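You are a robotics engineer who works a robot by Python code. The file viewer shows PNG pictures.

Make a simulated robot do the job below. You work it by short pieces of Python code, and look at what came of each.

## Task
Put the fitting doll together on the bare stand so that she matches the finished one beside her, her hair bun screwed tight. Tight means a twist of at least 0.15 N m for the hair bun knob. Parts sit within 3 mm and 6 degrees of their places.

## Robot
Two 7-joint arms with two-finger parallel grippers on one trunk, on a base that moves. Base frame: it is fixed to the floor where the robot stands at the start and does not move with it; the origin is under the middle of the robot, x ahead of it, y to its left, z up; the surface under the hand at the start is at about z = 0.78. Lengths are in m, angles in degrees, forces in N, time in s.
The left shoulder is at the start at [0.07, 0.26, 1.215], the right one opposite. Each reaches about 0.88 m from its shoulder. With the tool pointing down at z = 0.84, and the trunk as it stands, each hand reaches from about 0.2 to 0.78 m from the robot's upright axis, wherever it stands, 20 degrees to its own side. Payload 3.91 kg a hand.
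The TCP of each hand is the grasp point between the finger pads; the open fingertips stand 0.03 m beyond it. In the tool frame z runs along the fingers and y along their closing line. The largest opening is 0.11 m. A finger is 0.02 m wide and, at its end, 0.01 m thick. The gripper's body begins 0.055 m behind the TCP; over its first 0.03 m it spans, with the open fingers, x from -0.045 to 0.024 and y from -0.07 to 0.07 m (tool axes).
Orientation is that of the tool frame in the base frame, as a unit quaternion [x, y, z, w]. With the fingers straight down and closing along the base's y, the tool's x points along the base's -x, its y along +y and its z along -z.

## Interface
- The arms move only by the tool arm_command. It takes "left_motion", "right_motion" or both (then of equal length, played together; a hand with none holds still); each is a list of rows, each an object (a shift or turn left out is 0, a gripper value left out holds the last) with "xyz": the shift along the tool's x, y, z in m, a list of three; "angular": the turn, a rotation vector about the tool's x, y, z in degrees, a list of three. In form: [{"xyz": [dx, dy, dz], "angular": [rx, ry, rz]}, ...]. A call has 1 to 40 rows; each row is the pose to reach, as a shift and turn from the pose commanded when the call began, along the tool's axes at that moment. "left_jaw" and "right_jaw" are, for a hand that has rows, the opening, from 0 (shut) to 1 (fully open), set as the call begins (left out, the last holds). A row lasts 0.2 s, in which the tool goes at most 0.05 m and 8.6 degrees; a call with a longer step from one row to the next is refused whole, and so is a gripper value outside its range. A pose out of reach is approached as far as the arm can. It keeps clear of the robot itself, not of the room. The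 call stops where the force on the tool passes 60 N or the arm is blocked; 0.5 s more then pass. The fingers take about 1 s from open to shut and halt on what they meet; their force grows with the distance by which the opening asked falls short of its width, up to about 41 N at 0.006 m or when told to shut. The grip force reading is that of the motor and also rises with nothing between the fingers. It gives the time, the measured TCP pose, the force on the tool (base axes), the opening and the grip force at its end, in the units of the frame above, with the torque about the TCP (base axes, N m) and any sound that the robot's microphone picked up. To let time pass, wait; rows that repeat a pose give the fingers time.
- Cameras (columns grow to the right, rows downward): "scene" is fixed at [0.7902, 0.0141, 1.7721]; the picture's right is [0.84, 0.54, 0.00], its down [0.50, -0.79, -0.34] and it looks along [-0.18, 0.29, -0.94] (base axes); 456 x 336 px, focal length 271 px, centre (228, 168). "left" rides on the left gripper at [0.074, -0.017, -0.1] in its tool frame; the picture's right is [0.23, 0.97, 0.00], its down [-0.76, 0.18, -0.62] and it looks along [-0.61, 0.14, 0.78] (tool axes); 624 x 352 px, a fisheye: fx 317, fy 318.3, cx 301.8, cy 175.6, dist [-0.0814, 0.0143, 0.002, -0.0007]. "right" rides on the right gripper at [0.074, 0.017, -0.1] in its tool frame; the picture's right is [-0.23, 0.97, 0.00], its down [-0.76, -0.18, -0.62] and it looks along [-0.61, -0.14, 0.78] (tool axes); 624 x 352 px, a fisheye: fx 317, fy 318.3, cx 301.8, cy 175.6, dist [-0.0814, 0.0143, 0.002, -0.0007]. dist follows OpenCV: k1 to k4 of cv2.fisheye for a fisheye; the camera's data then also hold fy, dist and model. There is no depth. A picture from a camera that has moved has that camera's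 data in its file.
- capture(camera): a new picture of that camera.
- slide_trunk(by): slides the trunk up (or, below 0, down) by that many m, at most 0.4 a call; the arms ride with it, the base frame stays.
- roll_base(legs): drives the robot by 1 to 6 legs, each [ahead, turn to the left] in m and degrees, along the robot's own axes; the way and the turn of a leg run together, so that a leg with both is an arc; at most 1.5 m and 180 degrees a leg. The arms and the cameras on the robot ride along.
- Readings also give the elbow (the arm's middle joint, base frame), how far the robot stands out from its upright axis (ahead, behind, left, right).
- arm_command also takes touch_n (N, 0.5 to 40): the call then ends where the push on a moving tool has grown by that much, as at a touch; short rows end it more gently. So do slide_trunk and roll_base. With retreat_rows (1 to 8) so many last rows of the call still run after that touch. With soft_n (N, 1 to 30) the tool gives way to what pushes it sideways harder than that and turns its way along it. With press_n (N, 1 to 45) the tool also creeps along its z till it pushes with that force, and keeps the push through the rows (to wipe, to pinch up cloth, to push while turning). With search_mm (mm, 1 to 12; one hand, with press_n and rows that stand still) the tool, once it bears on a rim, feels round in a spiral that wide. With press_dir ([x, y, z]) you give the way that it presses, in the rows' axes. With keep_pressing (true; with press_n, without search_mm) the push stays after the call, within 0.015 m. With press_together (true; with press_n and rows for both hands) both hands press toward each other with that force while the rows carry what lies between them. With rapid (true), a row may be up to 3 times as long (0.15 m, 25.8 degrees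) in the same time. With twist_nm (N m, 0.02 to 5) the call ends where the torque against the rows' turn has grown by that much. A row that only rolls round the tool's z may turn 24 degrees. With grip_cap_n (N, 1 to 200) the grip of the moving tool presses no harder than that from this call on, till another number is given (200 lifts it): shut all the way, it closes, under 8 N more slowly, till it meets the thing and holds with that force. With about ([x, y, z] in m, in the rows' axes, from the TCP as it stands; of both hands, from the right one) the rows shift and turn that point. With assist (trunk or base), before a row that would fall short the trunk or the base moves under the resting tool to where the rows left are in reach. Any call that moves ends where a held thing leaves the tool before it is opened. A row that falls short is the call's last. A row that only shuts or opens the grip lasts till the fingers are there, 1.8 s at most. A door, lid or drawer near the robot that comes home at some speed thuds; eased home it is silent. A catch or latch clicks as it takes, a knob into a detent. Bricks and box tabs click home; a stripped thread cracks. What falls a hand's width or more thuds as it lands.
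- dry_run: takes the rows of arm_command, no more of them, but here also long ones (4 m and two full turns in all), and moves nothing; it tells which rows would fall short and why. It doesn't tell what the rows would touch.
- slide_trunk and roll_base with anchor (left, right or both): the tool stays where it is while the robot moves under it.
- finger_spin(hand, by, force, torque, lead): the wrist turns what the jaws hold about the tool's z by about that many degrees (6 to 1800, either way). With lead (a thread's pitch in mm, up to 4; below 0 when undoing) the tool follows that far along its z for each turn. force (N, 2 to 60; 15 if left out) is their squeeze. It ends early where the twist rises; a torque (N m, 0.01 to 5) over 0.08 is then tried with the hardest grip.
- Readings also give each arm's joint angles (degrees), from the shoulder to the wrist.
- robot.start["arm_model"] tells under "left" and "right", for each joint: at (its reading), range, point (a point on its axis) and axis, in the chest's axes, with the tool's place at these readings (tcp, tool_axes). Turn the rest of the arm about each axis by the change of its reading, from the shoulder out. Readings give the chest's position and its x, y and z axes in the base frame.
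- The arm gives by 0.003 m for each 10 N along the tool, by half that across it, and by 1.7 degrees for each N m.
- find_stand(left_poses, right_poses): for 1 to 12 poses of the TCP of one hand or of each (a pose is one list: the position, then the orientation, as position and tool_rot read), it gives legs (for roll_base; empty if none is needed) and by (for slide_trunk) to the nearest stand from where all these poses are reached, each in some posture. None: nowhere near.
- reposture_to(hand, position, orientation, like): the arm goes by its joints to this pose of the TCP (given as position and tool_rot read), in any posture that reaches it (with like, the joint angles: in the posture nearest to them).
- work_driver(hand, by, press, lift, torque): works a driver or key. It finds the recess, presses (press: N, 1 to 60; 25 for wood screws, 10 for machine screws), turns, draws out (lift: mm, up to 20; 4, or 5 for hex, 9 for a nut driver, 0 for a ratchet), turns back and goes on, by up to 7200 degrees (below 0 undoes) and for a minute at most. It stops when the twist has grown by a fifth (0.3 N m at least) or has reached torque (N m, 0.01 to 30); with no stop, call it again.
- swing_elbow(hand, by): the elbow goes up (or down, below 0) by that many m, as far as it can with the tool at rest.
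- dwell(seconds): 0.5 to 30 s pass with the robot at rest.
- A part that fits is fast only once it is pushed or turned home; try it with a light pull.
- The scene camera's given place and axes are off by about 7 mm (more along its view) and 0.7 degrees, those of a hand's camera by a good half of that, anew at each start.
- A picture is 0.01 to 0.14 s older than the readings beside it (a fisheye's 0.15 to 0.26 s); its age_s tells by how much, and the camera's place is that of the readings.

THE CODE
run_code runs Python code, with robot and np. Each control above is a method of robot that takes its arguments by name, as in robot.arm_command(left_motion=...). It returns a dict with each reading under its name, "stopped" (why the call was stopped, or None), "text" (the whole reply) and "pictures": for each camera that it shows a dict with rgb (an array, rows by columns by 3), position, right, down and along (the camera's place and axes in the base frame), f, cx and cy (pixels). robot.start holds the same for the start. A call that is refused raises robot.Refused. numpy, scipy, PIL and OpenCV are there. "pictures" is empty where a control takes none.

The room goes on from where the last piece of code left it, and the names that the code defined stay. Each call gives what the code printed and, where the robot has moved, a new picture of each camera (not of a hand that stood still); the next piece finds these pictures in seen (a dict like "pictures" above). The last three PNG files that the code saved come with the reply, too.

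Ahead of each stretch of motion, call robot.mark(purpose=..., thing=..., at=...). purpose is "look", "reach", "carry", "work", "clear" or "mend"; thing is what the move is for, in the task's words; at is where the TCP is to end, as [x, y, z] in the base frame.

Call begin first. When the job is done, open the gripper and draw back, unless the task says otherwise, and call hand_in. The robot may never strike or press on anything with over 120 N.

Request:
begin()

```text
The code runs in /workdir/runs/start0.
time_s: 0.0
left_position: [0.3715, 0.5144, 1.0612]
left_tool_rot: [0.0, 1.0, -0.001, -0.001]
left_wrist_force: [0.6, -0.6, -0.6]
left_ft_torque: [-0.03, 0.0, -0.02]
left_grip_width: 0.1099
left_gripper_force: 0.0
left_joint angles: [-14.2, 122.6, 5.1, 120.0, -63.8, 21.5, 130.7]
left_elbow: [0.1529, 0.5778, 1.4069]
right_position: [0.4558, 0.0302, 1.1292]
right_tool_rot: [0.0, 1.0, 0.0, 0.0]
right_wrist_force: [-0.2, -0.3, 0.2]
right_ft_torque: [-0.01, 0.0, 0.0]
right_grip_width: 0.1098
right_gripper_force: 0.1
right_joint angles: [125.4, -3.8, -103.4, 93.5, -71.6, 34.3, -171.2]
right_elbow: [0.3789, -0.2039, 1.4265]
trunk travel left (down, up): [-0.725, 0.215]
robot x, y, heading: [0.0019, 0.0042, 0.1]
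stands out: [0.503, 0.284, 0.661, 0.323]
chest position: [0.0003, 0.0013, 1.2152]
chest axes: [[1.0, 0.0, -0.0001], [0.0, 1.0, -0.0003], [0.0001, 0.0003, 1.0]]
at 0 s; pictures: scene, right, left
```

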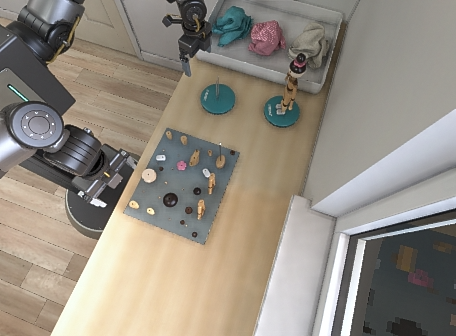

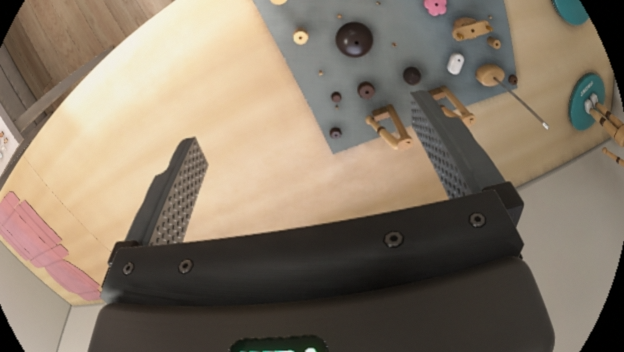

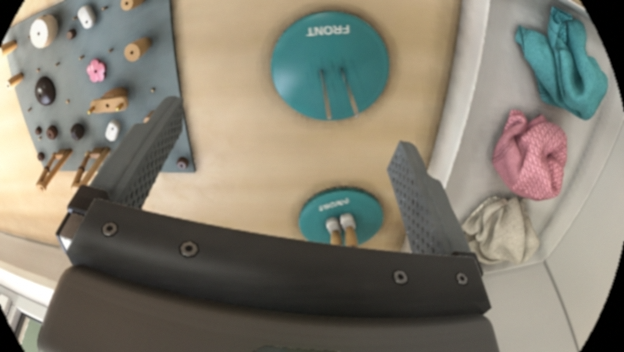

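```python
import numpy as np, cv2
from PIL import Image
print(robot.start.keys())
for k,v in robot.start['pictures'].items():
    print(k,{a:b for a,b in v.items() if a!='rgb'})
print(robot.start['arm_model'])
print(robot.start['text'])
def save(img,name,box=None,s=3):
    if box is not None:
        x0,y0,x1,y1=box; img=img[y0:y1,x0:x1]
    img=cv2.resize(img,None,fx=s,fy=s,interpolation=cv2.INTER_CUBIC)
    Image.fromarray(img).save(name)
P=robot.start['pictures']
save(P['scene']['rgb'],'a.png',(110,30,340,260),5)
save(P['right']['rgb'],'b.png',(240,0,624,200),4)
save(P['left']['rgb'],'c.png',(0,0,420,260),3.5)
```

```text
dict_keys(['stopped', 'text', 'time_s', 'left_position', 'left_tool_rot', 'left_wrist_force', 'left_ft_torque', 'left_grip_width', 'left_gripper_force', 'left_joint angles', 'left_elbow', 'right_position', 'right_tool_rot', 'right_wrist_force', 'right_ft_torque', 'right_grip_width', 'right_gripper_force', 'right_joint angles', 'right_elbow', 'trunk travel left (down, up)', 'robot x, y, heading', 'stands out', 'chest position', 'chest axes', 'pictures', 'arm_model'])
scene {'position': array([0.7902, 0.0141, 1.7721]), 'right': array([0.8437, 0.5369, 0.    ]), 'down': array([ 0.504 , -0.792 , -0.3446]), 'along': array([-0.185 ,  0.2907, -0.9388]), 'f': 270.6, 'cx': 228.0, 'cy': 168.0, 'age_s': 0.102}
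right {'position': array([0.3827, 0.0467, 1.2302]), 'right': array([ 2.249e-01,  9.744e-01, -1.000e-04]), 'down': array([ 0.7629, -0.176 ,  0.6221]), 'along': array([ 0.6061, -0.14  , -0.783 ]), 'f': 317.0, 'cx': 301.8, 'cy': 175.6, 'fy': 318.3, 'dist': array([-0.0814,  0.0143,  0.002 , -0.0007]), 'model': 'fisheye', 'age_s': 0.214}
left {'position': array([0.2989, 0.4968, 1.1625]), 'right': array([-2.274e-01,  9.738e-01,  2.000e-04]), 'down': array([0.7617, 0.1777, 0.6231]), 'along': array([ 0.6068,  0.1419, -0.7821]), 'f': 317.0, 'cx': 301.8, 'cy': 175.6, 'fy': 318.3, 'dist': array([-0.0814,  0.0143,  0.002 , -0.0007]), 'model': 'fisheye', 'age_s': 0.19}
{'left': {'at': [-14.19, 122.64, 5.1, 120.04, -63.83, 21.51, 130.72], 'range': [[-66.0, 170.0], [-23.0, 147.0], [-147.0, 147.0], [2.0, 144.0], [-84.0, 84.0], [-115.0, 115.0], [-172.0, 172.0]], 'point': [[0.0698, 0.1875, 0.0001], [0.0698, 0.2598, 0.0002], [0.0848, 0.3554, 0.0595], [0.1503, 0.577, 0.1928], [0.3515, 0.4914, 0.1089], [0.3701, 0.5129, 0.0368], [0.3701, 0.513, -0.0182]], 'axis': [[0.0, -1.0, -0.0003], [0.9695, 0.0001, -0.2449], [-0.1321, -0.842, -0.5231], [-0.1193, 0.5374, -0.8348], [-0.6069, -0.7049, -0.367], [-0.7578, 0.6525, 0.0], [-0.0002, -0.0002, 1.0]], 'slides': [False, False, False, False, False, False, False], 'tcp': [0.3701, 0.513, -0.1532], 'tool_axes': [[-1.0, 0.0001, -0.0002], [0.0001, 1.0, 0.0002], [0.0002, 0.0002, -1.0]]}, 'right': {'at': [125.42, -3.82, -103.35, 93.52, -71.6, 34.29, -171.23], 'range': [[-66.0, 170.0], [-23.0, 147.0], [-147.0, 147.0], [2.0, 144.0], [-84.0, 84.0], [-115.0, 115.0], [-172.0, 172.0]], 'point': [[0.0698, -0.1881, 0.0], [0.0698, -0.2605, 0.0], [0.1621, -0.2529, 0.0657], [0.38, -0.2052, 0.2119], [0.4125, 0.0226, 0.1689], [0.4557, 0.0293, 0.1048], [0.4557, 0.0293, 0.0498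]], 'axis': [[0.0, -1.0, -0.0003], [0.5797, 0.0002, -0.8148], [0.813, 0.0665, 0.5784], [-0.5766, 0.2302, 0.7839], [0.8165, 0.126, 0.5635], [-0.1526, 0.9883, 0.0001], [0.0002, 0.0001, -1.0]], 'slides': [False, False, False, False, False, False, False], 'tcp': [0.4557, 0.0293, -0.0852], 'tool_axes': [[-1.0, -0.0002, -0.0002], [-0.0002, 1.0, 0.0001], [0.0002, 0.0001, -1.0]]}}
time_s: 0.0
left_position: [0.3715, 0.5144, 1.0612]
left_tool_rot: [0.0, 1.0, -0.001, -0.001]
left_wrist_force: [0.6, -0.6, -0.6]
left_ft_torque: [-0.03, 0.0, -0.02]
left_grip_width: 0.1099
left_gripper_force: 0.0
left_joint angles: [-14.2, 122.6, 5.1, 120.0, -63.8, 21.5, 130.7]
left_elbow: [0.1529, 0.5778, 1.4069]
right_position: [0.4558, 0.0302, 1.1292]
right_tool_rot: [0.0, 1.0, 0.0, 0.0]
right_wrist_force: [-0.2, -0.3, 0.2]
right_ft_torque: [-0.01, 0.0, 0.0]
right_grip_width: 0.1098
right_gripper_force: 0.1
right_joint angles: [125.4, -3.8, -103.4, 93.5, -71.6, 34.3, -171.2]
right_elbow: [0.3789, -0.2039, 1.4265]
trunk travel left (down, up): [-0.725, 0.215]
robot x, y, heading: [0.0019, 0.0042, 0.1]
stands out: [0.503, 0.284, 0.661, 0.323]
chest position: [0.0003, 0.0013, 1.2152]
chest axes: [[1.0, 0.0, -0.0001], [0.0, 1.0, -0.0003], [0.0001, 0.0003, 1.0]]
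at 0 s; pictures: a.png, b.png, c.png
```

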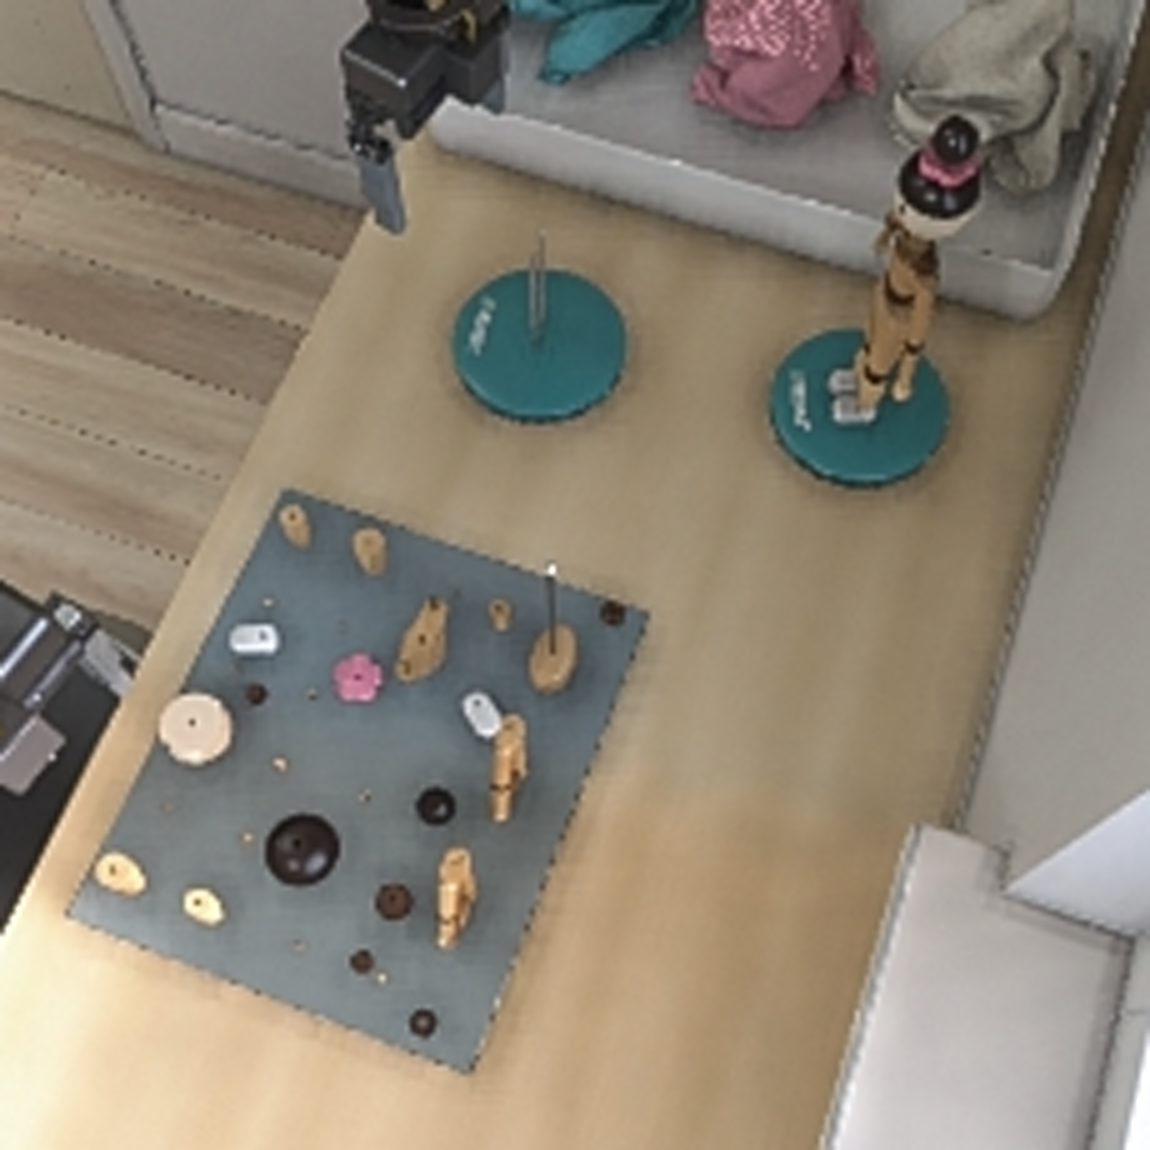

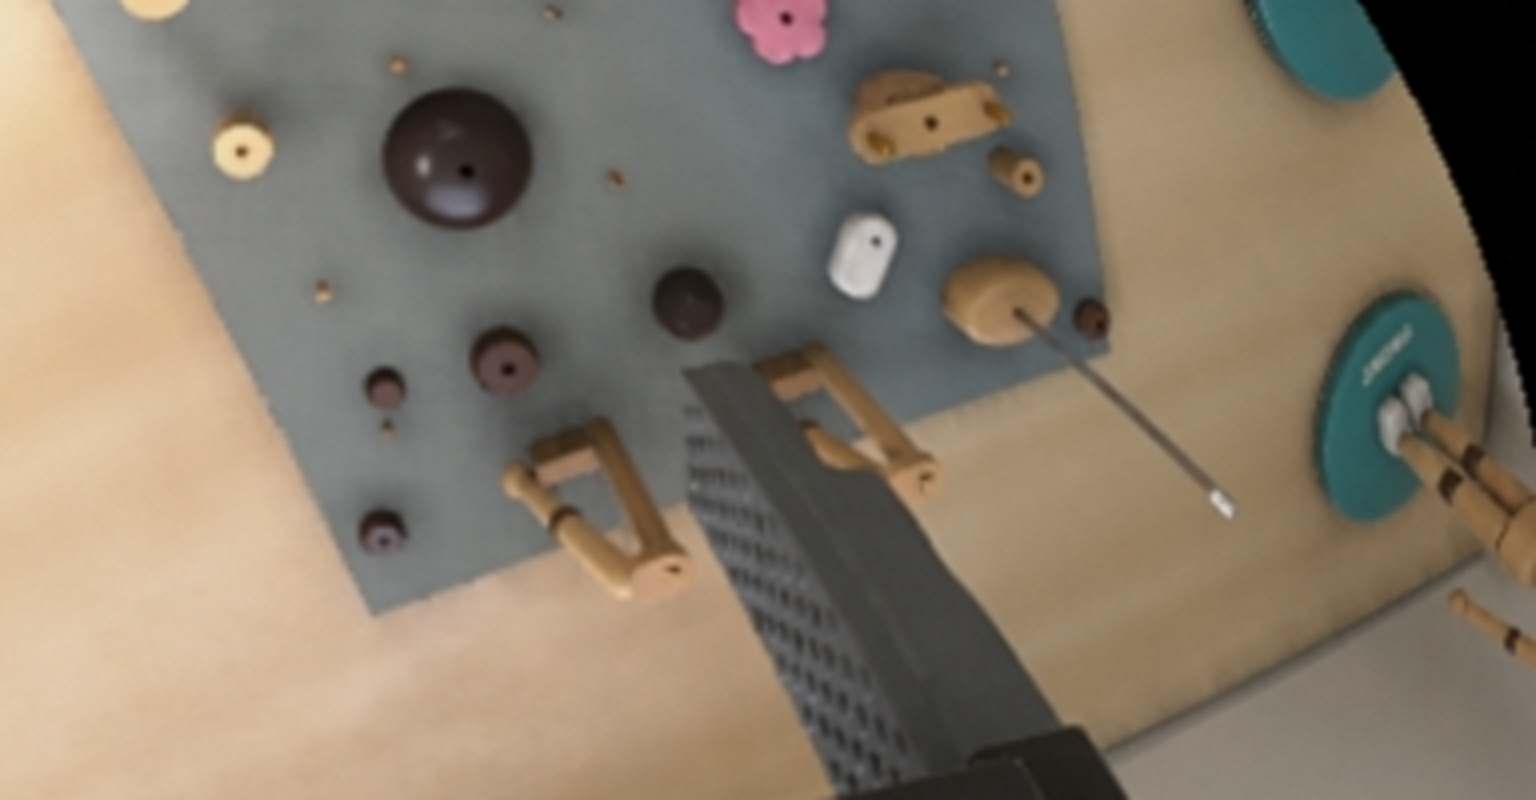

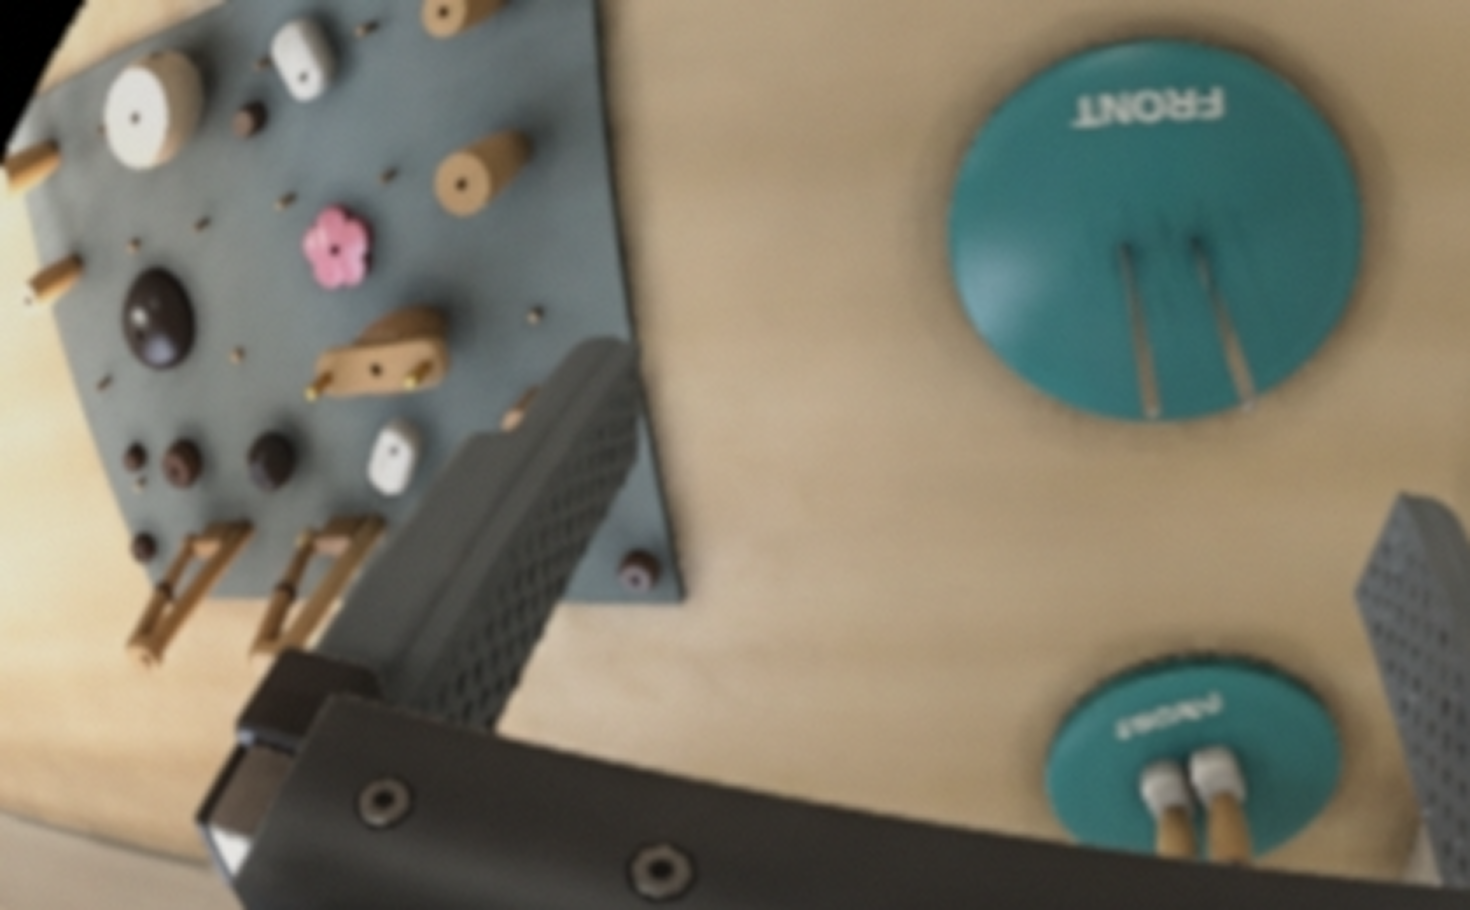

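```python
from scipy.spatial.transform import Rotation as Rot, Slerp
def cam_R(c):
    R=np.array([c['right'],c['down'],c['along']],float).T
    u,s,vt=np.linalg.svd(R); return u@vt
def proj(c,p):
    p=np.atleast_2d(p).astype(float)
    q=(p-np.array(c['position']))@cam_R(c)
    if c.get('model')=='fisheye':
        r=np.hypot(q[:,0],q[:,1]); th=np.arctan2(r,q[:,2]); k=c['dist']
        td=th*(1+k[0]*th**2+k[1]*th**4+k[2]*th**6+k[3]*th**8)
        s=td/np.maximum(r,1e-12)
        return np.c_[c['cx']+c['f']*q[:,0]*s, c['cy']+c['fy']*q[:,1]*s]
    return np.c_[c['cx']+c['f']*q[:,0]/q[:,2], c['cy']+c['f']*q[:,1]/q[:,2]]
def ray(c,uv):
    u,v=uv
    if c.get('model')=='fisheye':
        x=(u-c['cx'])/c['f']; y=(v-c['cy'])/c['fy']; td=np.hypot(x,y); th=td; k=c['dist']
        for i in range(30):
            f=th*(1+k[0]*th**2+k[1]*th**4+k[2]*th**6+k[3]*th**8)-td
            th-=f/(1+3*k[0]*th**2+5*k[1]*th**4+7*k[2]*th**6+9*k[3]*th**8)
        d=np.array([x/max(td,1e-12)*np.sin(th),y/max(td,1e-12)*np.sin(th),np.cos(th)])
    else:
        d=np.array([(u-c['cx'])/c['f'],(v-c['cy'])/c['f'],1]); d/=np.linalg.norm(d)
    return cam_R(c)@d
def onz(c,uv,z):
    d=ray(c,uv); p=np.array(c['position']); return p+d*(z-p[2])/d[2]
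def tri(obs):
    A=np.zeros((3,3)); b=np.zeros(3)
    for c,uv in obs:
        d=ray(c,uv); M=np.eye(3)-np.outer(d,d); A+=M; b+=M@np.array(c['position'])
    p=np.linalg.solve(A,b)
    return p,[np.round(proj(c,p)[0]-np.array(uv),1).tolist() for c,uv in obs]
def ortho(c,z,x0,x1,y0,y1,res=0.0005,grid=0.05):
    xs=np.arange(x1,x0,-res); ys=np.arange(y1,y0,-res)
    X,Y=np.meshgrid(xs,ys,indexing='ij')
    uv=proj(c,np.c_[X.ravel(),Y.ravel(),np.full(X.size,z)]).astype(np.float32)
    im=cv2.remap(c['rgb'],uv[:,0].reshape(X.shape),uv[:,1].reshape(X.shape),cv2.INTER_CUBIC)
    im=np.ascontiguousarray(im)
    if grid:
        for x in np.arange(np.ceil(x0/grid)*grid,x1,grid):
            r=int(round((x1-x)/res)); cv2.line(im,(0,r),(12,r),(255,0,0),1); cv2.putText(im,'%.2f'%x,(14,r+4),0,0.4,(255,0,0),1)
            for y in np.arange(np.ceil(y0/grid)*grid,y1,grid):
                cc=int(round((y1-y)/res)); cv2.drawMarker(im,(cc,r),(255,0,0),cv2.MARKER_CROSS,5,1)
        for y in np.arange(np.ceil(y0/grid)*grid,y1,grid):
            cc=int(round((y1-y)/res)); cv2.putText(im,'%.2f'%y,(cc-14,12),0,0.4,(255,0,0),1)
    return im
P0=P
S,Rr,L=P['scene'],P['right'],P['left']
def s_(x,y): return (110+(x+.5)/5-.5,30+(y+.5)/5-.5)
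def r_(x,y): return (240+(x+.5)/4-.5,(y+.5)/4-.5)
def l_(x,y): return ((x+.5)/3.5-.5,(y+.5)/3.5-.5)
pts={'flower':[(S,s_(358,678)),(Rr,r_(786,18)),(L,l_(336,249))],
'chest':[(S,s_(422,640)),(Rr,r_(931,123)),(L,l_(376,370))],
'shoeB':[(S,s_(478,703)),(Rr,r_(876,241)),(L,l_(395,451))],
'knee_c':[(S,s_(612,612)),(Rr,r_(1098,321)),(L,l_(635,579))],
'waist':[(S,s_(393,901)),(Rr,r_(508,369)),(L,l_(178,470))],
'corner':[(S,s_(650,612)),(Rr,r_(1110,352)),(L,l_(684,602))],
'corner2':[(S,s_(470,1073)),(Rr,r_(374,616))],
'rodtip':[(S,s_(551,568)),(Rr,r_(1230,515))],
'hiptop':[(S,s_(553,655)),(Rr,r_(1018,313))],
'head':[(S,s_(192,722)),(L,l_(135,118))],
'thighL':[(S,s_(368,543)),(L,l_(461,184))],
'rodA_top':[(S,s_(533,255)),(L,l_(1153,413))],
'rodB_top':[(S,s_(542,233)),(L,l_(1248,405))],
'rodA_bot':[(S,s_(535,350)),(L,l_(1127,245))],
'armA':[(S,s_(456,855)),(Rr,r_(673,569))],
}
for k,o in pts.items():
    p,e=tri(o); print(k,np.round(p,4),e)
Image.fromarray(ortho(S,0.78,0.25,0.95,-0.1,0.7,0.0007)).save('a.png')
Image.fromarray(ortho(L,0.78,0.25,0.95,-0.1,0.7,0.0007)).save('b.png')
Image.fromarray(ortho(Rr,0.78,0.25,0.95,-0.1,0.7,0.0007)).save('c.png')
```

```text
flower [0.4537 0.2287 0.8041] [[2.6, 1.2], [3.1, -1.9], [-4.2, -4.3]]
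chest [0.4879 0.2706 0.8379] [[2.5, 1.4], [3.9, -1.9], [-4.5, -4.6]]
shoeB [0.5429 0.2585 0.8105] [[2.2, 1.3], [4.1, -1.7], [-4.2, -4.2]]
knee_c [0.5866 0.3764 0.8102] [[1.9, 1.0], [3.6, -1.0], [-4.1, -4.4]]
waist [0.5759 0.1033 0.8102] [[2.7, 0.9], [3.0, -1.8], [-4.1, -3.4]]
corner [0.6082 0.3962 0.7963] [[1.6, 1.2], [3.5, -1.6], [-3.4, -3.0]]
corner2 [0.6789 0.0314 0.805 ] [[-0.1, 0.2], [0.4, -0.0]]
rodtip [0.5702 0.3107 0.9815] [[-0.0, 2.0], [4.0, -1.4]]
hiptop [0.5678 0.3087 0.8368] [[-0.1, 1.2], [2.3, -0.8]]
head [0.3821 0.1324 0.8358] [[3.2, 0.4], [-3.7, -4.9]]
thighL [0.407  0.3171 0.8465] [[2.5, -0.3], [-4.6, -5.6]]
rodA_top [0.4058 0.5412 0.9437] [[0.6, -0.6], [-3.0, -2.7]]
rodB_top [0.3996 0.5621 0.9421] [[0.5, -0.5], [-2.7, -2.3]]
rodA_bot [0.4054 0.5403 0.8254] [[1.2, -0.8], [-3.6, -3.5]]
armA [0.6072 0.1343 0.9113] [[-0.5, 1.1], [2.9, -0.5]]
at 0 s; pictures: a.png, b.png, c.png
```

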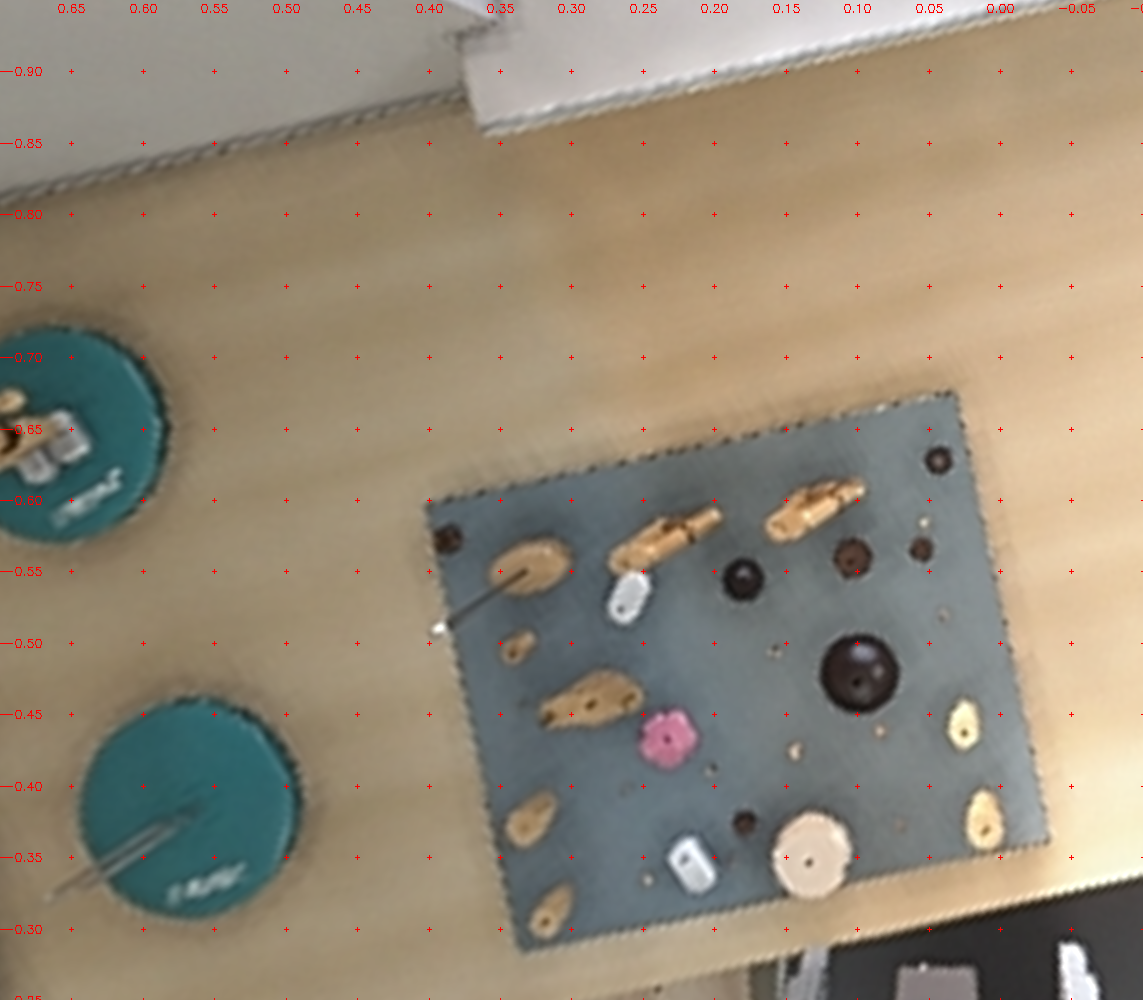

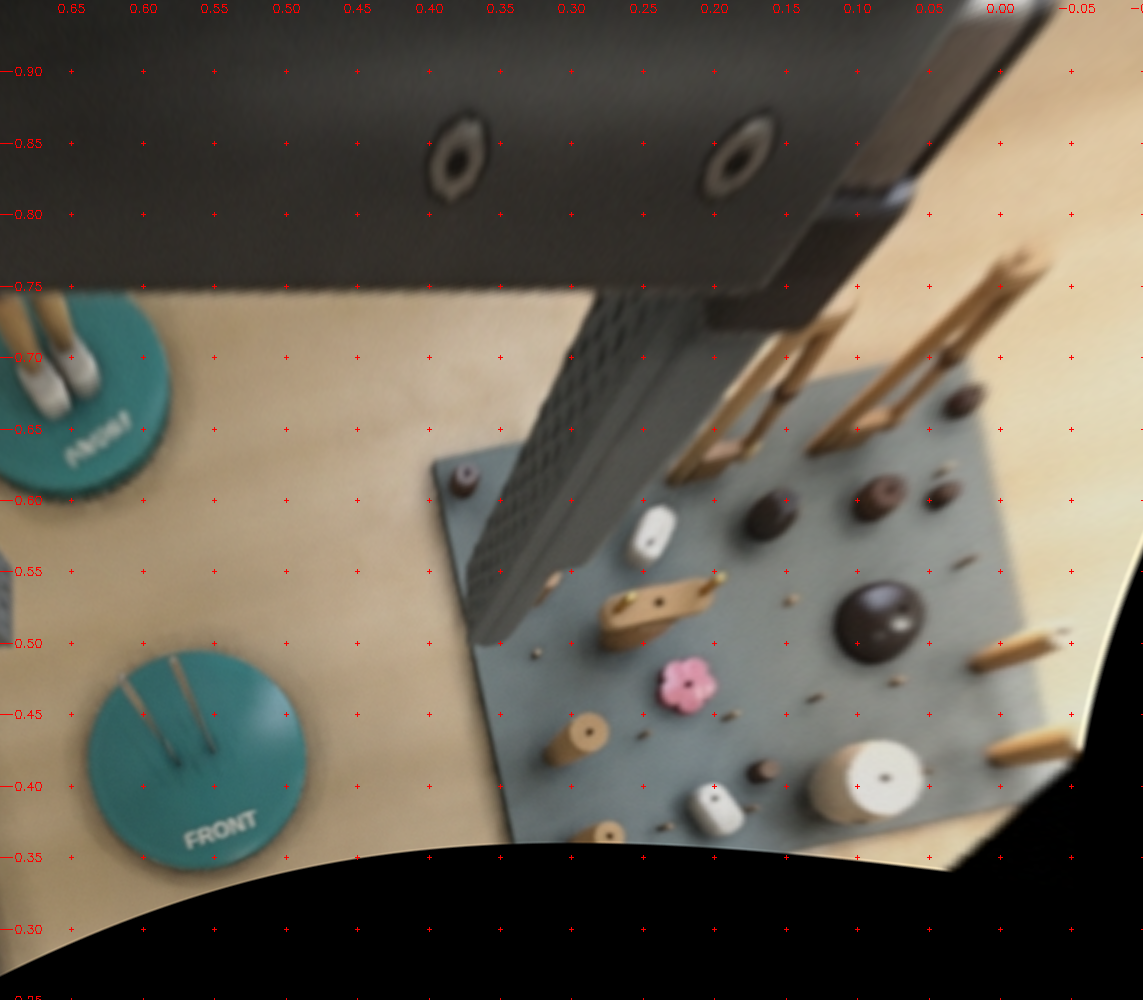

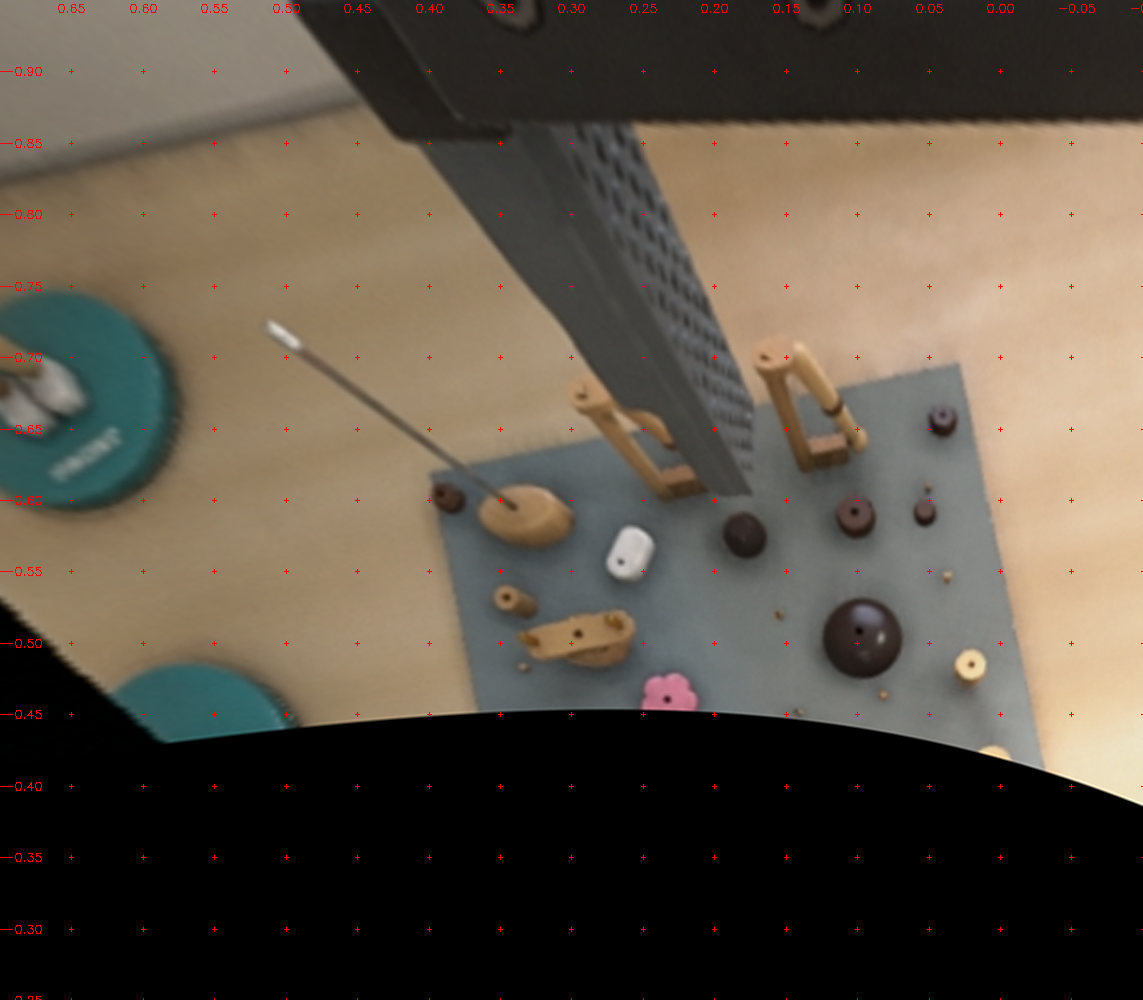

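```python
from scipy.optimize import least_squares
ST=dict(robot.start)
LOG=[]   # pictures with tool poses
def upd(r):
    for k,v in r.items():
        if k not in('pictures',): ST[k]=v
    return r
def pose(h):
    return np.array(ST[h+'_position'],float),Rot.from_quat(ST[h+'_tool_rot']).as_matrix()
def TR(head,pitch=0):
    # head: heading (deg) of the tool's x (camera side); pitch>0: fingers point toward the camera side (camera above)
    u=np.array([np.cos(np.radians(head)),np.sin(np.radians(head)),0]); Z=np.array([0,0,1.]); a=np.radians(pitch)
    z=np.sin(a)*u-np.cos(a)*Z; x=np.cos(a)*u+np.sin(a)*Z
    return np.array([x,np.cross(z,x),z]).T
AM=robot.start['arm_model']
def fk(h,q,chest=None):
    m=AM[h]; R=np.eye(3); t=np.zeros(3); pts=[]
    for i in range(7):
        a=np.array(m['axis'][i]);a=a/np.linalg.norm(a); p=np.array(m['point'][i])
        pts.append(R@p+t)
        Ri=Rot.from_rotvec(a*np.radians(q[i]-m['at'][i])).as_matrix()
        t=t+R@(p-Ri@p); R=R@Ri
    c=np.array(ST['chest position']) if chest is None else np.array(chest)
    return R@np.array(m['tcp'])+t+c, R@np.array(m['tool_axes']).T, np.array(pts)+c
def ik(h,p,R,q0=None,chest=None,w=0.0003):
    m=AM[h]; rg=np.array(m['range'])
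    q0=np.clip(np.array(ST[h+'_joint angles'] if q0 is None else q0,float),rg[:,0]+1,rg[:,1]-1)
    def f(q):
        pp,RR,_=fk(h,q,chest)
        return np.r_[(pp-p)*10,Rot.from_matrix(RR@R.T).as_rotvec()*2,(q-q0)*w]
    s=least_squares(f,q0,bounds=(rg[:,0],rg[:,1]))
    e=f(s.x); return s.x,np.linalg.norm(e[:3])/10,np.degrees(np.linalg.norm(e[3:6])/2)
def path(h,wps,step=0.035,astep=7.0,start=None):
    # wps: list of (p,R[,step]); straight pieces with rounded corners left to the servo
    p0,R0=pose(h) if start is None else start
    out=[]; pc,Rc=p0,R0
    for w in wps:
        p,R=np.array(w[0],float),(Rc if w[1] is None else w[1]); st=w[2] if len(w)>2 else step
        rv=Rot.from_matrix(R@Rc.T).as_rotvec()
        n=max(1,int(np.ceil(np.linalg.norm(p-pc)/st-1e-6)),int(np.ceil(np.degrees(np.linalg.norm(rv))/astep-1e-6)))
        for i in range(1,n+1):
            out.append((pc+(p-pc)*i/n,Rot.from_rotvec(rv*i/n).as_matrix()@Rc))
        pc,Rc=p,R
    return out
def torows(h,ps):
    p0,R0=pose(h)
    return [{'xyz':(R0.T@(p-p0)).tolist(),'angular':np.degrees(Rot.from_matrix(R0.T@R).as_rotvec()).tolist()} for p,R in ps]
def brief(r,h):
    p,R=pose(h)
    print(h,'t',r.get('time_s'),'stop',r.get('stopped'),'p',np.round(p,4).tolist(),'head %.1f pitch %.1f roll %.1f'%(np.degrees(np.arctan2(R[0,1],-R[1,1])),np.degrees(np.arcsin(R[2,0])),np.degrees(np.arcsin(R[2,1]))),'F',r.get(h+'_wrist_force'),'T',r.get(h+'_ft_torque'),'w',r.get(h+'_grip_width'),'gf',r.get(h+'_gripper_force'),'q',r.get(h+'_joint angles'))
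    known=('time_s','left_','right_','trunk','robot x','stands out','chest')
    for ln in r['text'].split('\n'):
        if not ln.startswith(known): print('   >',ln)
def runrows(h,ps,jaw=None,**kw):
    a={h+'_motion':torows(h,ps)}
    if jaw is not None: a[h+'_jaw']=jaw
    r=upd(robot.arm_command(**a,**kw)); brief(r,h); return r
def move(h,wps,jaw=None,step=0.035,astep=7.0,**kw):
    return runrows(h,path(h,wps,step,astep),jaw,**kw)
def dry(h,wps,step=0.05,astep=8.5):
    ps=path(h,wps,step,astep)
    r=robot.dry_run(**{h+'_motion':torows(h,ps)}); print(len(ps),r['text'])
def snap(cam,tag=''):
    r=robot.capture(camera=cam); c=dict(r['pictures'][cam]); upd(r)
    if cam!='scene': c['tp'],c['tR']=pose(cam)
    c['cam']=cam; c['tag']=tag; LOG.append(c); print('pic',len(LOG)-1,cam,tag); return c
for cam in('scene','left','right'): snap(cam,'start')
print(TR(180).round(2), pose('left')[1].round(2))
print(fk('left',ST['left_joint angles'])[0])
dry('left',[((0.46,0.55,1.05),TR(190,-48))])
```

```text
pic 0 scene start
pic 1 left start
pic 2 right start
[[-1.  0. -0.]
 [ 0.  1.  0.]
 [ 0.  0. -1.]] [[-1. -0. -0.]
 [ 0.  1. -0.]
 [ 0. -0. -1.]]
[0.37061952 0.51434287 1.0618534 ]
6 every row is in reach
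at 0 s; pictures: scene
```

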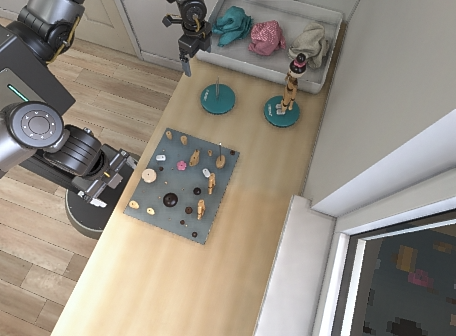

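```python
def rect(c,target,fov=40,W=900,H=900,up=(0,0,1)):
    # upright pinhole view toward a target point
    p=np.array(c['position']); a=np.array(target)-p; a/=np.linalg.norm(a)
    r=np.cross(a,up); r/=np.linalg.norm(r); d=np.cross(a,r)
    f=H/2/np.tan(np.radians(fov/2))
    U,V=np.meshgrid(np.arange(W),np.arange(H))
    D=a+((U.ravel()-W/2)/f)[:,None]*r+((V.ravel()-H/2)/f)[:,None]*d
    uv=proj(c,p+D).astype(np.float32)
    im=cv2.remap(c['rgb'],uv[:,0].reshape(H,W),uv[:,1].reshape(H,W),cv2.INTER_CUBIC)
    return {'rgb':im,'position':p,'right':r,'down':d,'along':a,'f':f,'cx':W/2,'cy':H/2}
def out(im,name): Image.fromarray(im['rgb'] if isinstance(im,dict) else im).save(name)
robot.mark(purpose='look',thing='finished doll',at=[0.53,0.585,1.06])
r=move('left',[((0.47,0.555,1.03),TR(190,-27))])
c1=snap('left','doll low')
r=move('left',[((0.53,0.585,1.06),TR(190,-55))])
c2=snap('left','doll high')
V1=rect(c1,(0.665,0.655,0.89),42,800,1000); out(V1,'a.png')
V2=rect(c2,(0.665,0.655,1.02),50,800,1000); out(V2,'b.png')
```

```text
left t 1.6 stop None p [0.4691, 0.5545, 1.0303] head -170.2 pitch -27.1 roll 0.1 F [0.0, -0.1, 0.1] T [0.0, 0.0, 0.04] w 0.1099 gf 0.1 q [-17.2, 110.9, 6.4, 114.8, -50.7, -5.2, 132.6]
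   > left joints allow a turn about the tool's z of: [310.0, -40.0]
pic 3 left doll low
left t 2.8 stop None p [0.5284, 0.5842, 1.0601] head -169.9 pitch -55.0 roll -0.1 F [-0.7, -0.1, -0.2] T [0.01, -0.01, -0.01] w 0.1099 gf 0.1 q [7.3, 95.8, -13.4, 113.7, -32.9, -24.5, 112.8]
   > left joints allow a turn about the tool's z of: [300.0, -60.0]
pic 4 left doll high
at 3 s; pictures: scene, left, a.png, b.png
```

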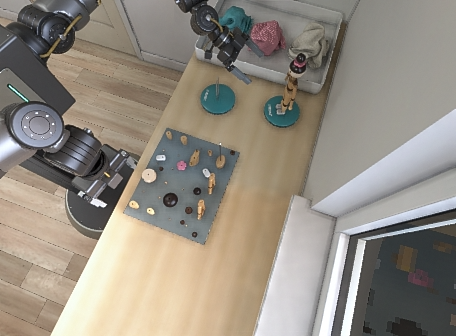

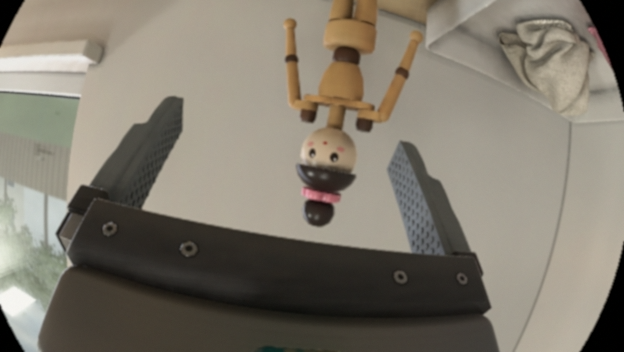

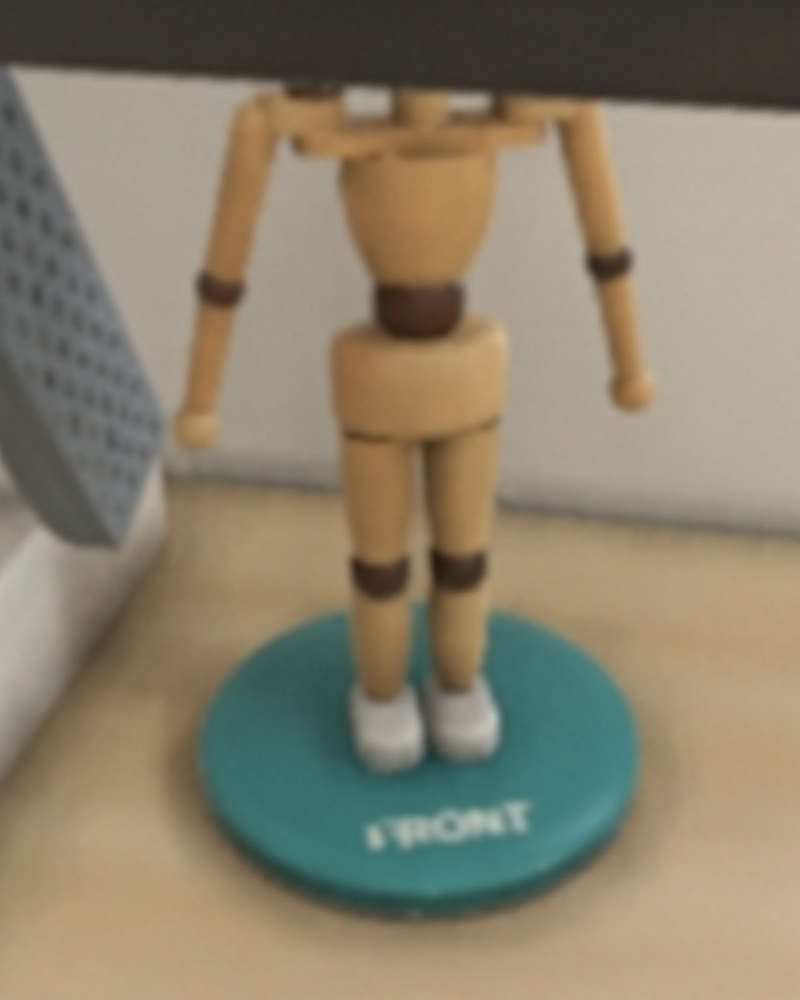

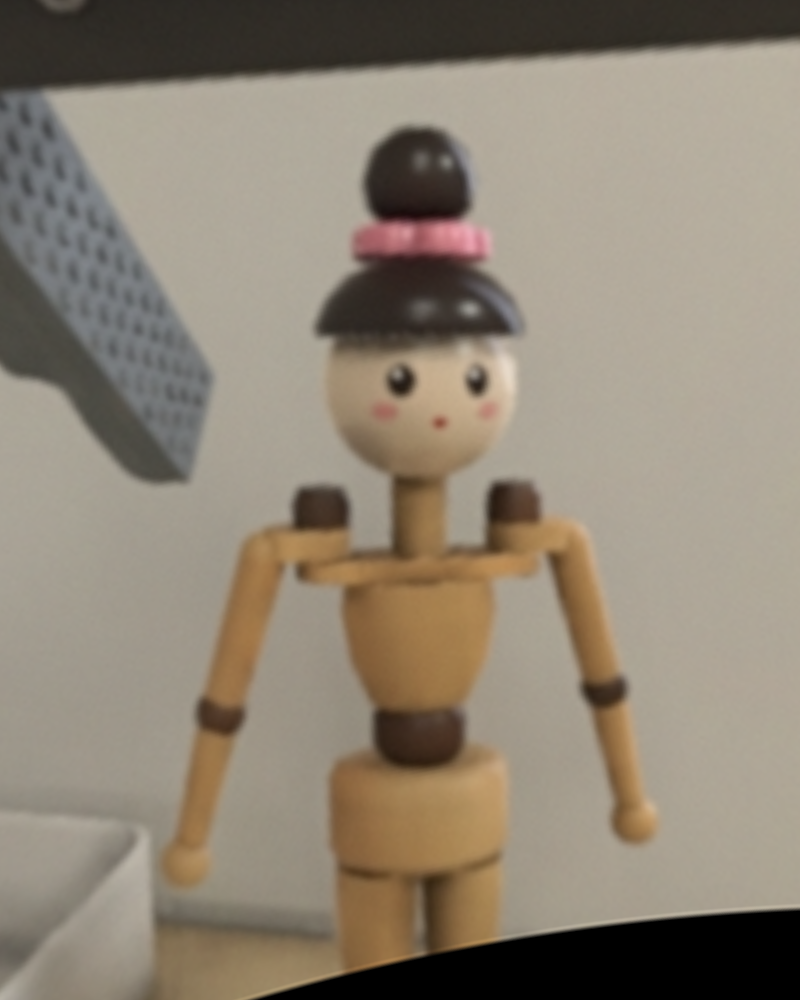

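```python
o={'handL':[(V1,(197,430)),(V2,(186,864))],'handR':[(V1,(632,390)),(V2,(636,821))],
'elbL':[(V1,(220,290)),(V2,(220,716))],'elbR':[(V1,(609,264)),(V2,(605,690))],'waist':[(V1,(420,305)),(V2,(420,733))]}
for k,v in o.items():
    print(k,*tri(v))
# stand ellipse fits
def tealmask(im):
    im=im.astype(float); return (im[...,1]-im[...,0])
V0=rect(LOG[1],(0.665,0.655,0.80),30,900,900); out(V0,'a.png')
Image.fromarray(np.hstack([ortho(LOG[1],0.795,0.56,0.76,0.55,0.75,0.0003),ortho(LOG[3],0.795,0.56,0.76,0.55,0.75,0.0003)])).save('b.png')
out(np.rot90(LOG[3]['rgb'],2).copy(),'c.png')
```

```text
handL [0.4849659  0.59967789 1.01206194] [[11.0, -11.6], [-16.6, 17.3]]
handR [0.67055081 0.59147382 0.93863836] [[-2.9, -8.6], [3.8, 9.2]]
elbL [0.53195495 0.62571589 1.0082642 ] [[5.0, -1.4], [-6.0, 1.6]]
elbR [0.64668242 0.59468752 0.9802829 ] [[-5.5, -7.1], [6.2, 7.2]]
waist [0.57322862 0.61054165 0.99354317] [[-6.0, -3.9], [6.7, 4.3]]
at 3 s; pictures: a.png, b.png, c.png
```

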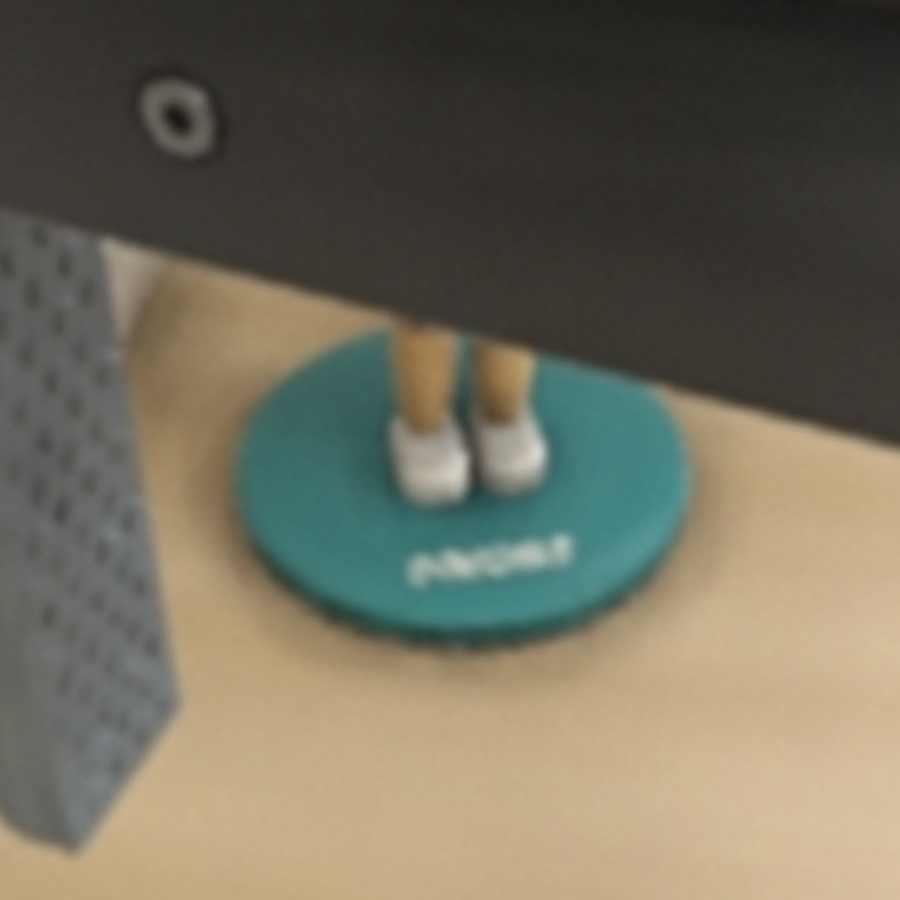

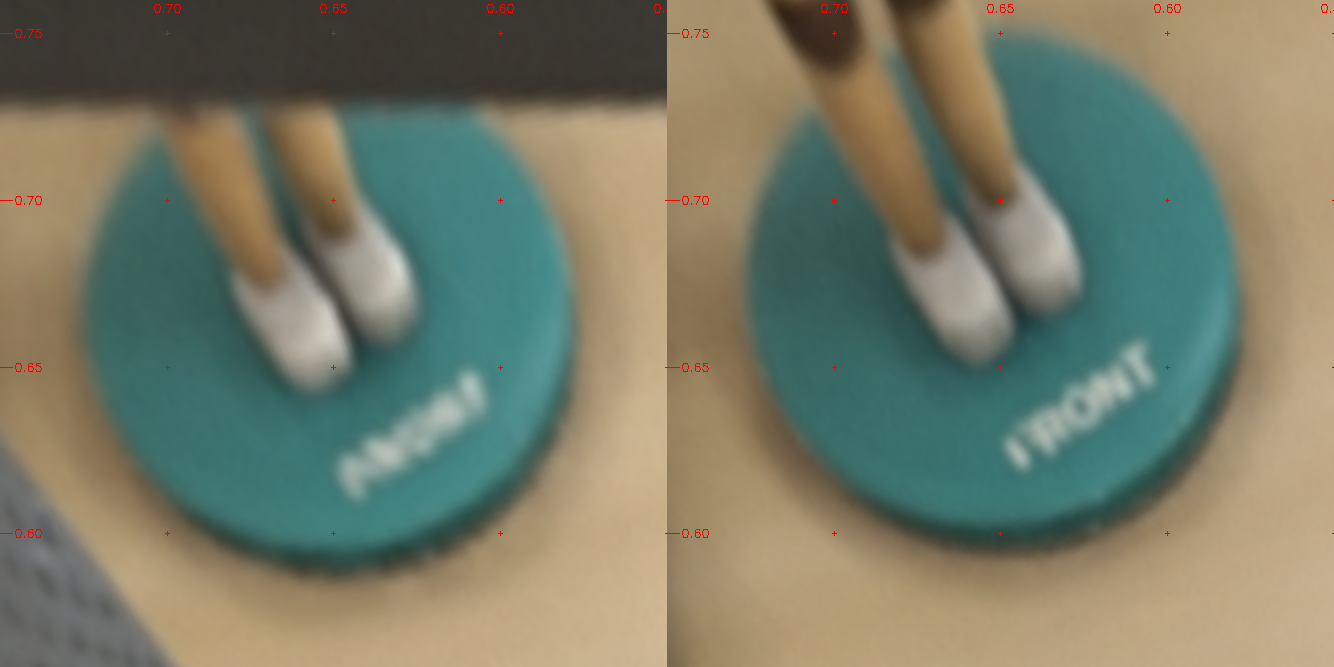

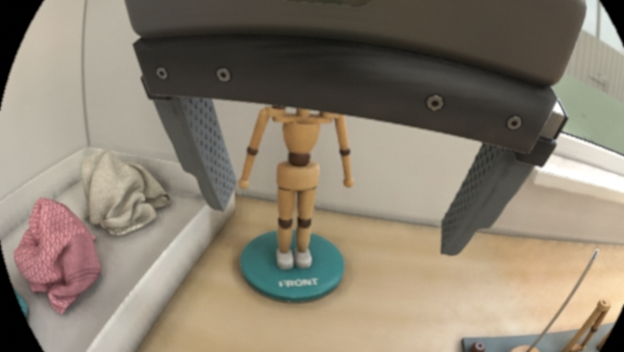

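```python
import time
c=snap('left','doll high rest')
print(c['tp'],c['position'],c['along'],LOG[4]['position'],LOG[4]['along'],c['age_s'],ST['time_s'])
g=lambda im: cv2.cvtColor(im,cv2.COLOR_RGB2GRAY).astype(np.float32)
print(cv2.phaseCorrelate(g(LOG[4]['rgb'])[0:190,230:420],g(c['rgb'])[0:190,230:420]))
print(cv2.phaseCorrelate(g(LOG[4]['rgb'])[0:190,230:420],g(seen['left']['rgb'])[0:190,230:420]))
for i in (1,3,4,5):
    k=LOG[i]; print(i,k['tR'].T@(k['position']-k['tp']),(k['tR'].T@cam_R(k)).round(4).tolist())
print(ST['left_tool_rot'],ST['left_position'])
def elev(c,o,head,w0,w1,z0,z1,res=0.0003):
    # elevation in the vertical plane through o whose normal (front) has this heading; right = viewer's right
    f=np.array([np.cos(np.radians(head)),np.sin(np.radians(head)),0]); rt=np.cross([0,0,1],f)
    ws=np.arange(w0,w1,res); zs=np.arange(z1,z0,-res); Zz,Ww=np.meshgrid(zs,ws,indexing='ij')
    Pp=np.array([o[0],o[1],0])+Ww.ravel()[:,None]*rt+Zz.ravel()[:,None]*np.array([0,0,1])
    uv=proj(c,Pp).astype(np.float32)
    im=np.ascontiguousarray(cv2.remap(c['rgb'],uv[:,0].reshape(Zz.shape),uv[:,1].reshape(Zz.shape),cv2.INTER_CUBIC))
    for z in np.arange(np.ceil(z0/0.01)*0.01,z1,0.01):
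        r=int(round((z1-z)/res)); cv2.line(im,(0,r),(14,r),(255,0,0),1); cv2.putText(im,'%.2f'%z,(16,r+4),0,0.4,(255,0,0),1)
    for w in np.arange(np.ceil(w0/0.01)*0.01,w1,0.01):
        cc=int(round((w-w0)/res)); cv2.line(im,(cc,0),(cc,14 if abs(w)>1e-6 else 40),(255,0,0),1)
    return im
Image.fromarray(np.hstack([elev(LOG[3],(0.672,0.652),216,-0.09,0.09,0.78,1.14),elev(LOG[5],(0.672,0.652),216,-0.09,0.09,0.78,1.14)])).save('a.png')
```

```text
pic 5 left doll high rest
[0.5284 0.5842 1.0601] [0.411  0.5456 1.0586] [0.9487 0.3126 0.0494] [0.411  0.5456 1.0586] [0.9487 0.3126 0.0494] 0.17 2.8
((0.008875189359642377, -0.006788916974869608), 0.972590865360366)
((0.0019450505131146656, -0.005376585513076293), 0.9647712897923257)
1 [ 0.07280242 -0.01780242 -0.1011192 ] [[0.2274, -0.7604, -0.6083], [0.9738, 0.1765, 0.1434], [-0.0017, -0.625, 0.7806]]
3 [ 0.07341154 -0.0175619  -0.09973157] [[0.2281, -0.7606, -0.6079], [0.9736, 0.1803, 0.1398], [0.0032, -0.6237, 0.7816]]
4 [ 0.07136501 -0.0174915  -0.09937833] [[0.2282, -0.761, -0.6073], [0.9736, 0.1786, 0.142], [0.0004, -0.6236, 0.7817]]
5 [ 0.07136501 -0.0174915  -0.09937833] [[0.2282, -0.761, -0.6073], [0.9736, 0.1786, 0.142], [0.0004, -0.6236, 0.7817]]
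[-0.078, 0.883, 0.04, 0.46] [0.5284, 0.5842, 1.0601]
at 3 s; pictures: a.png
```

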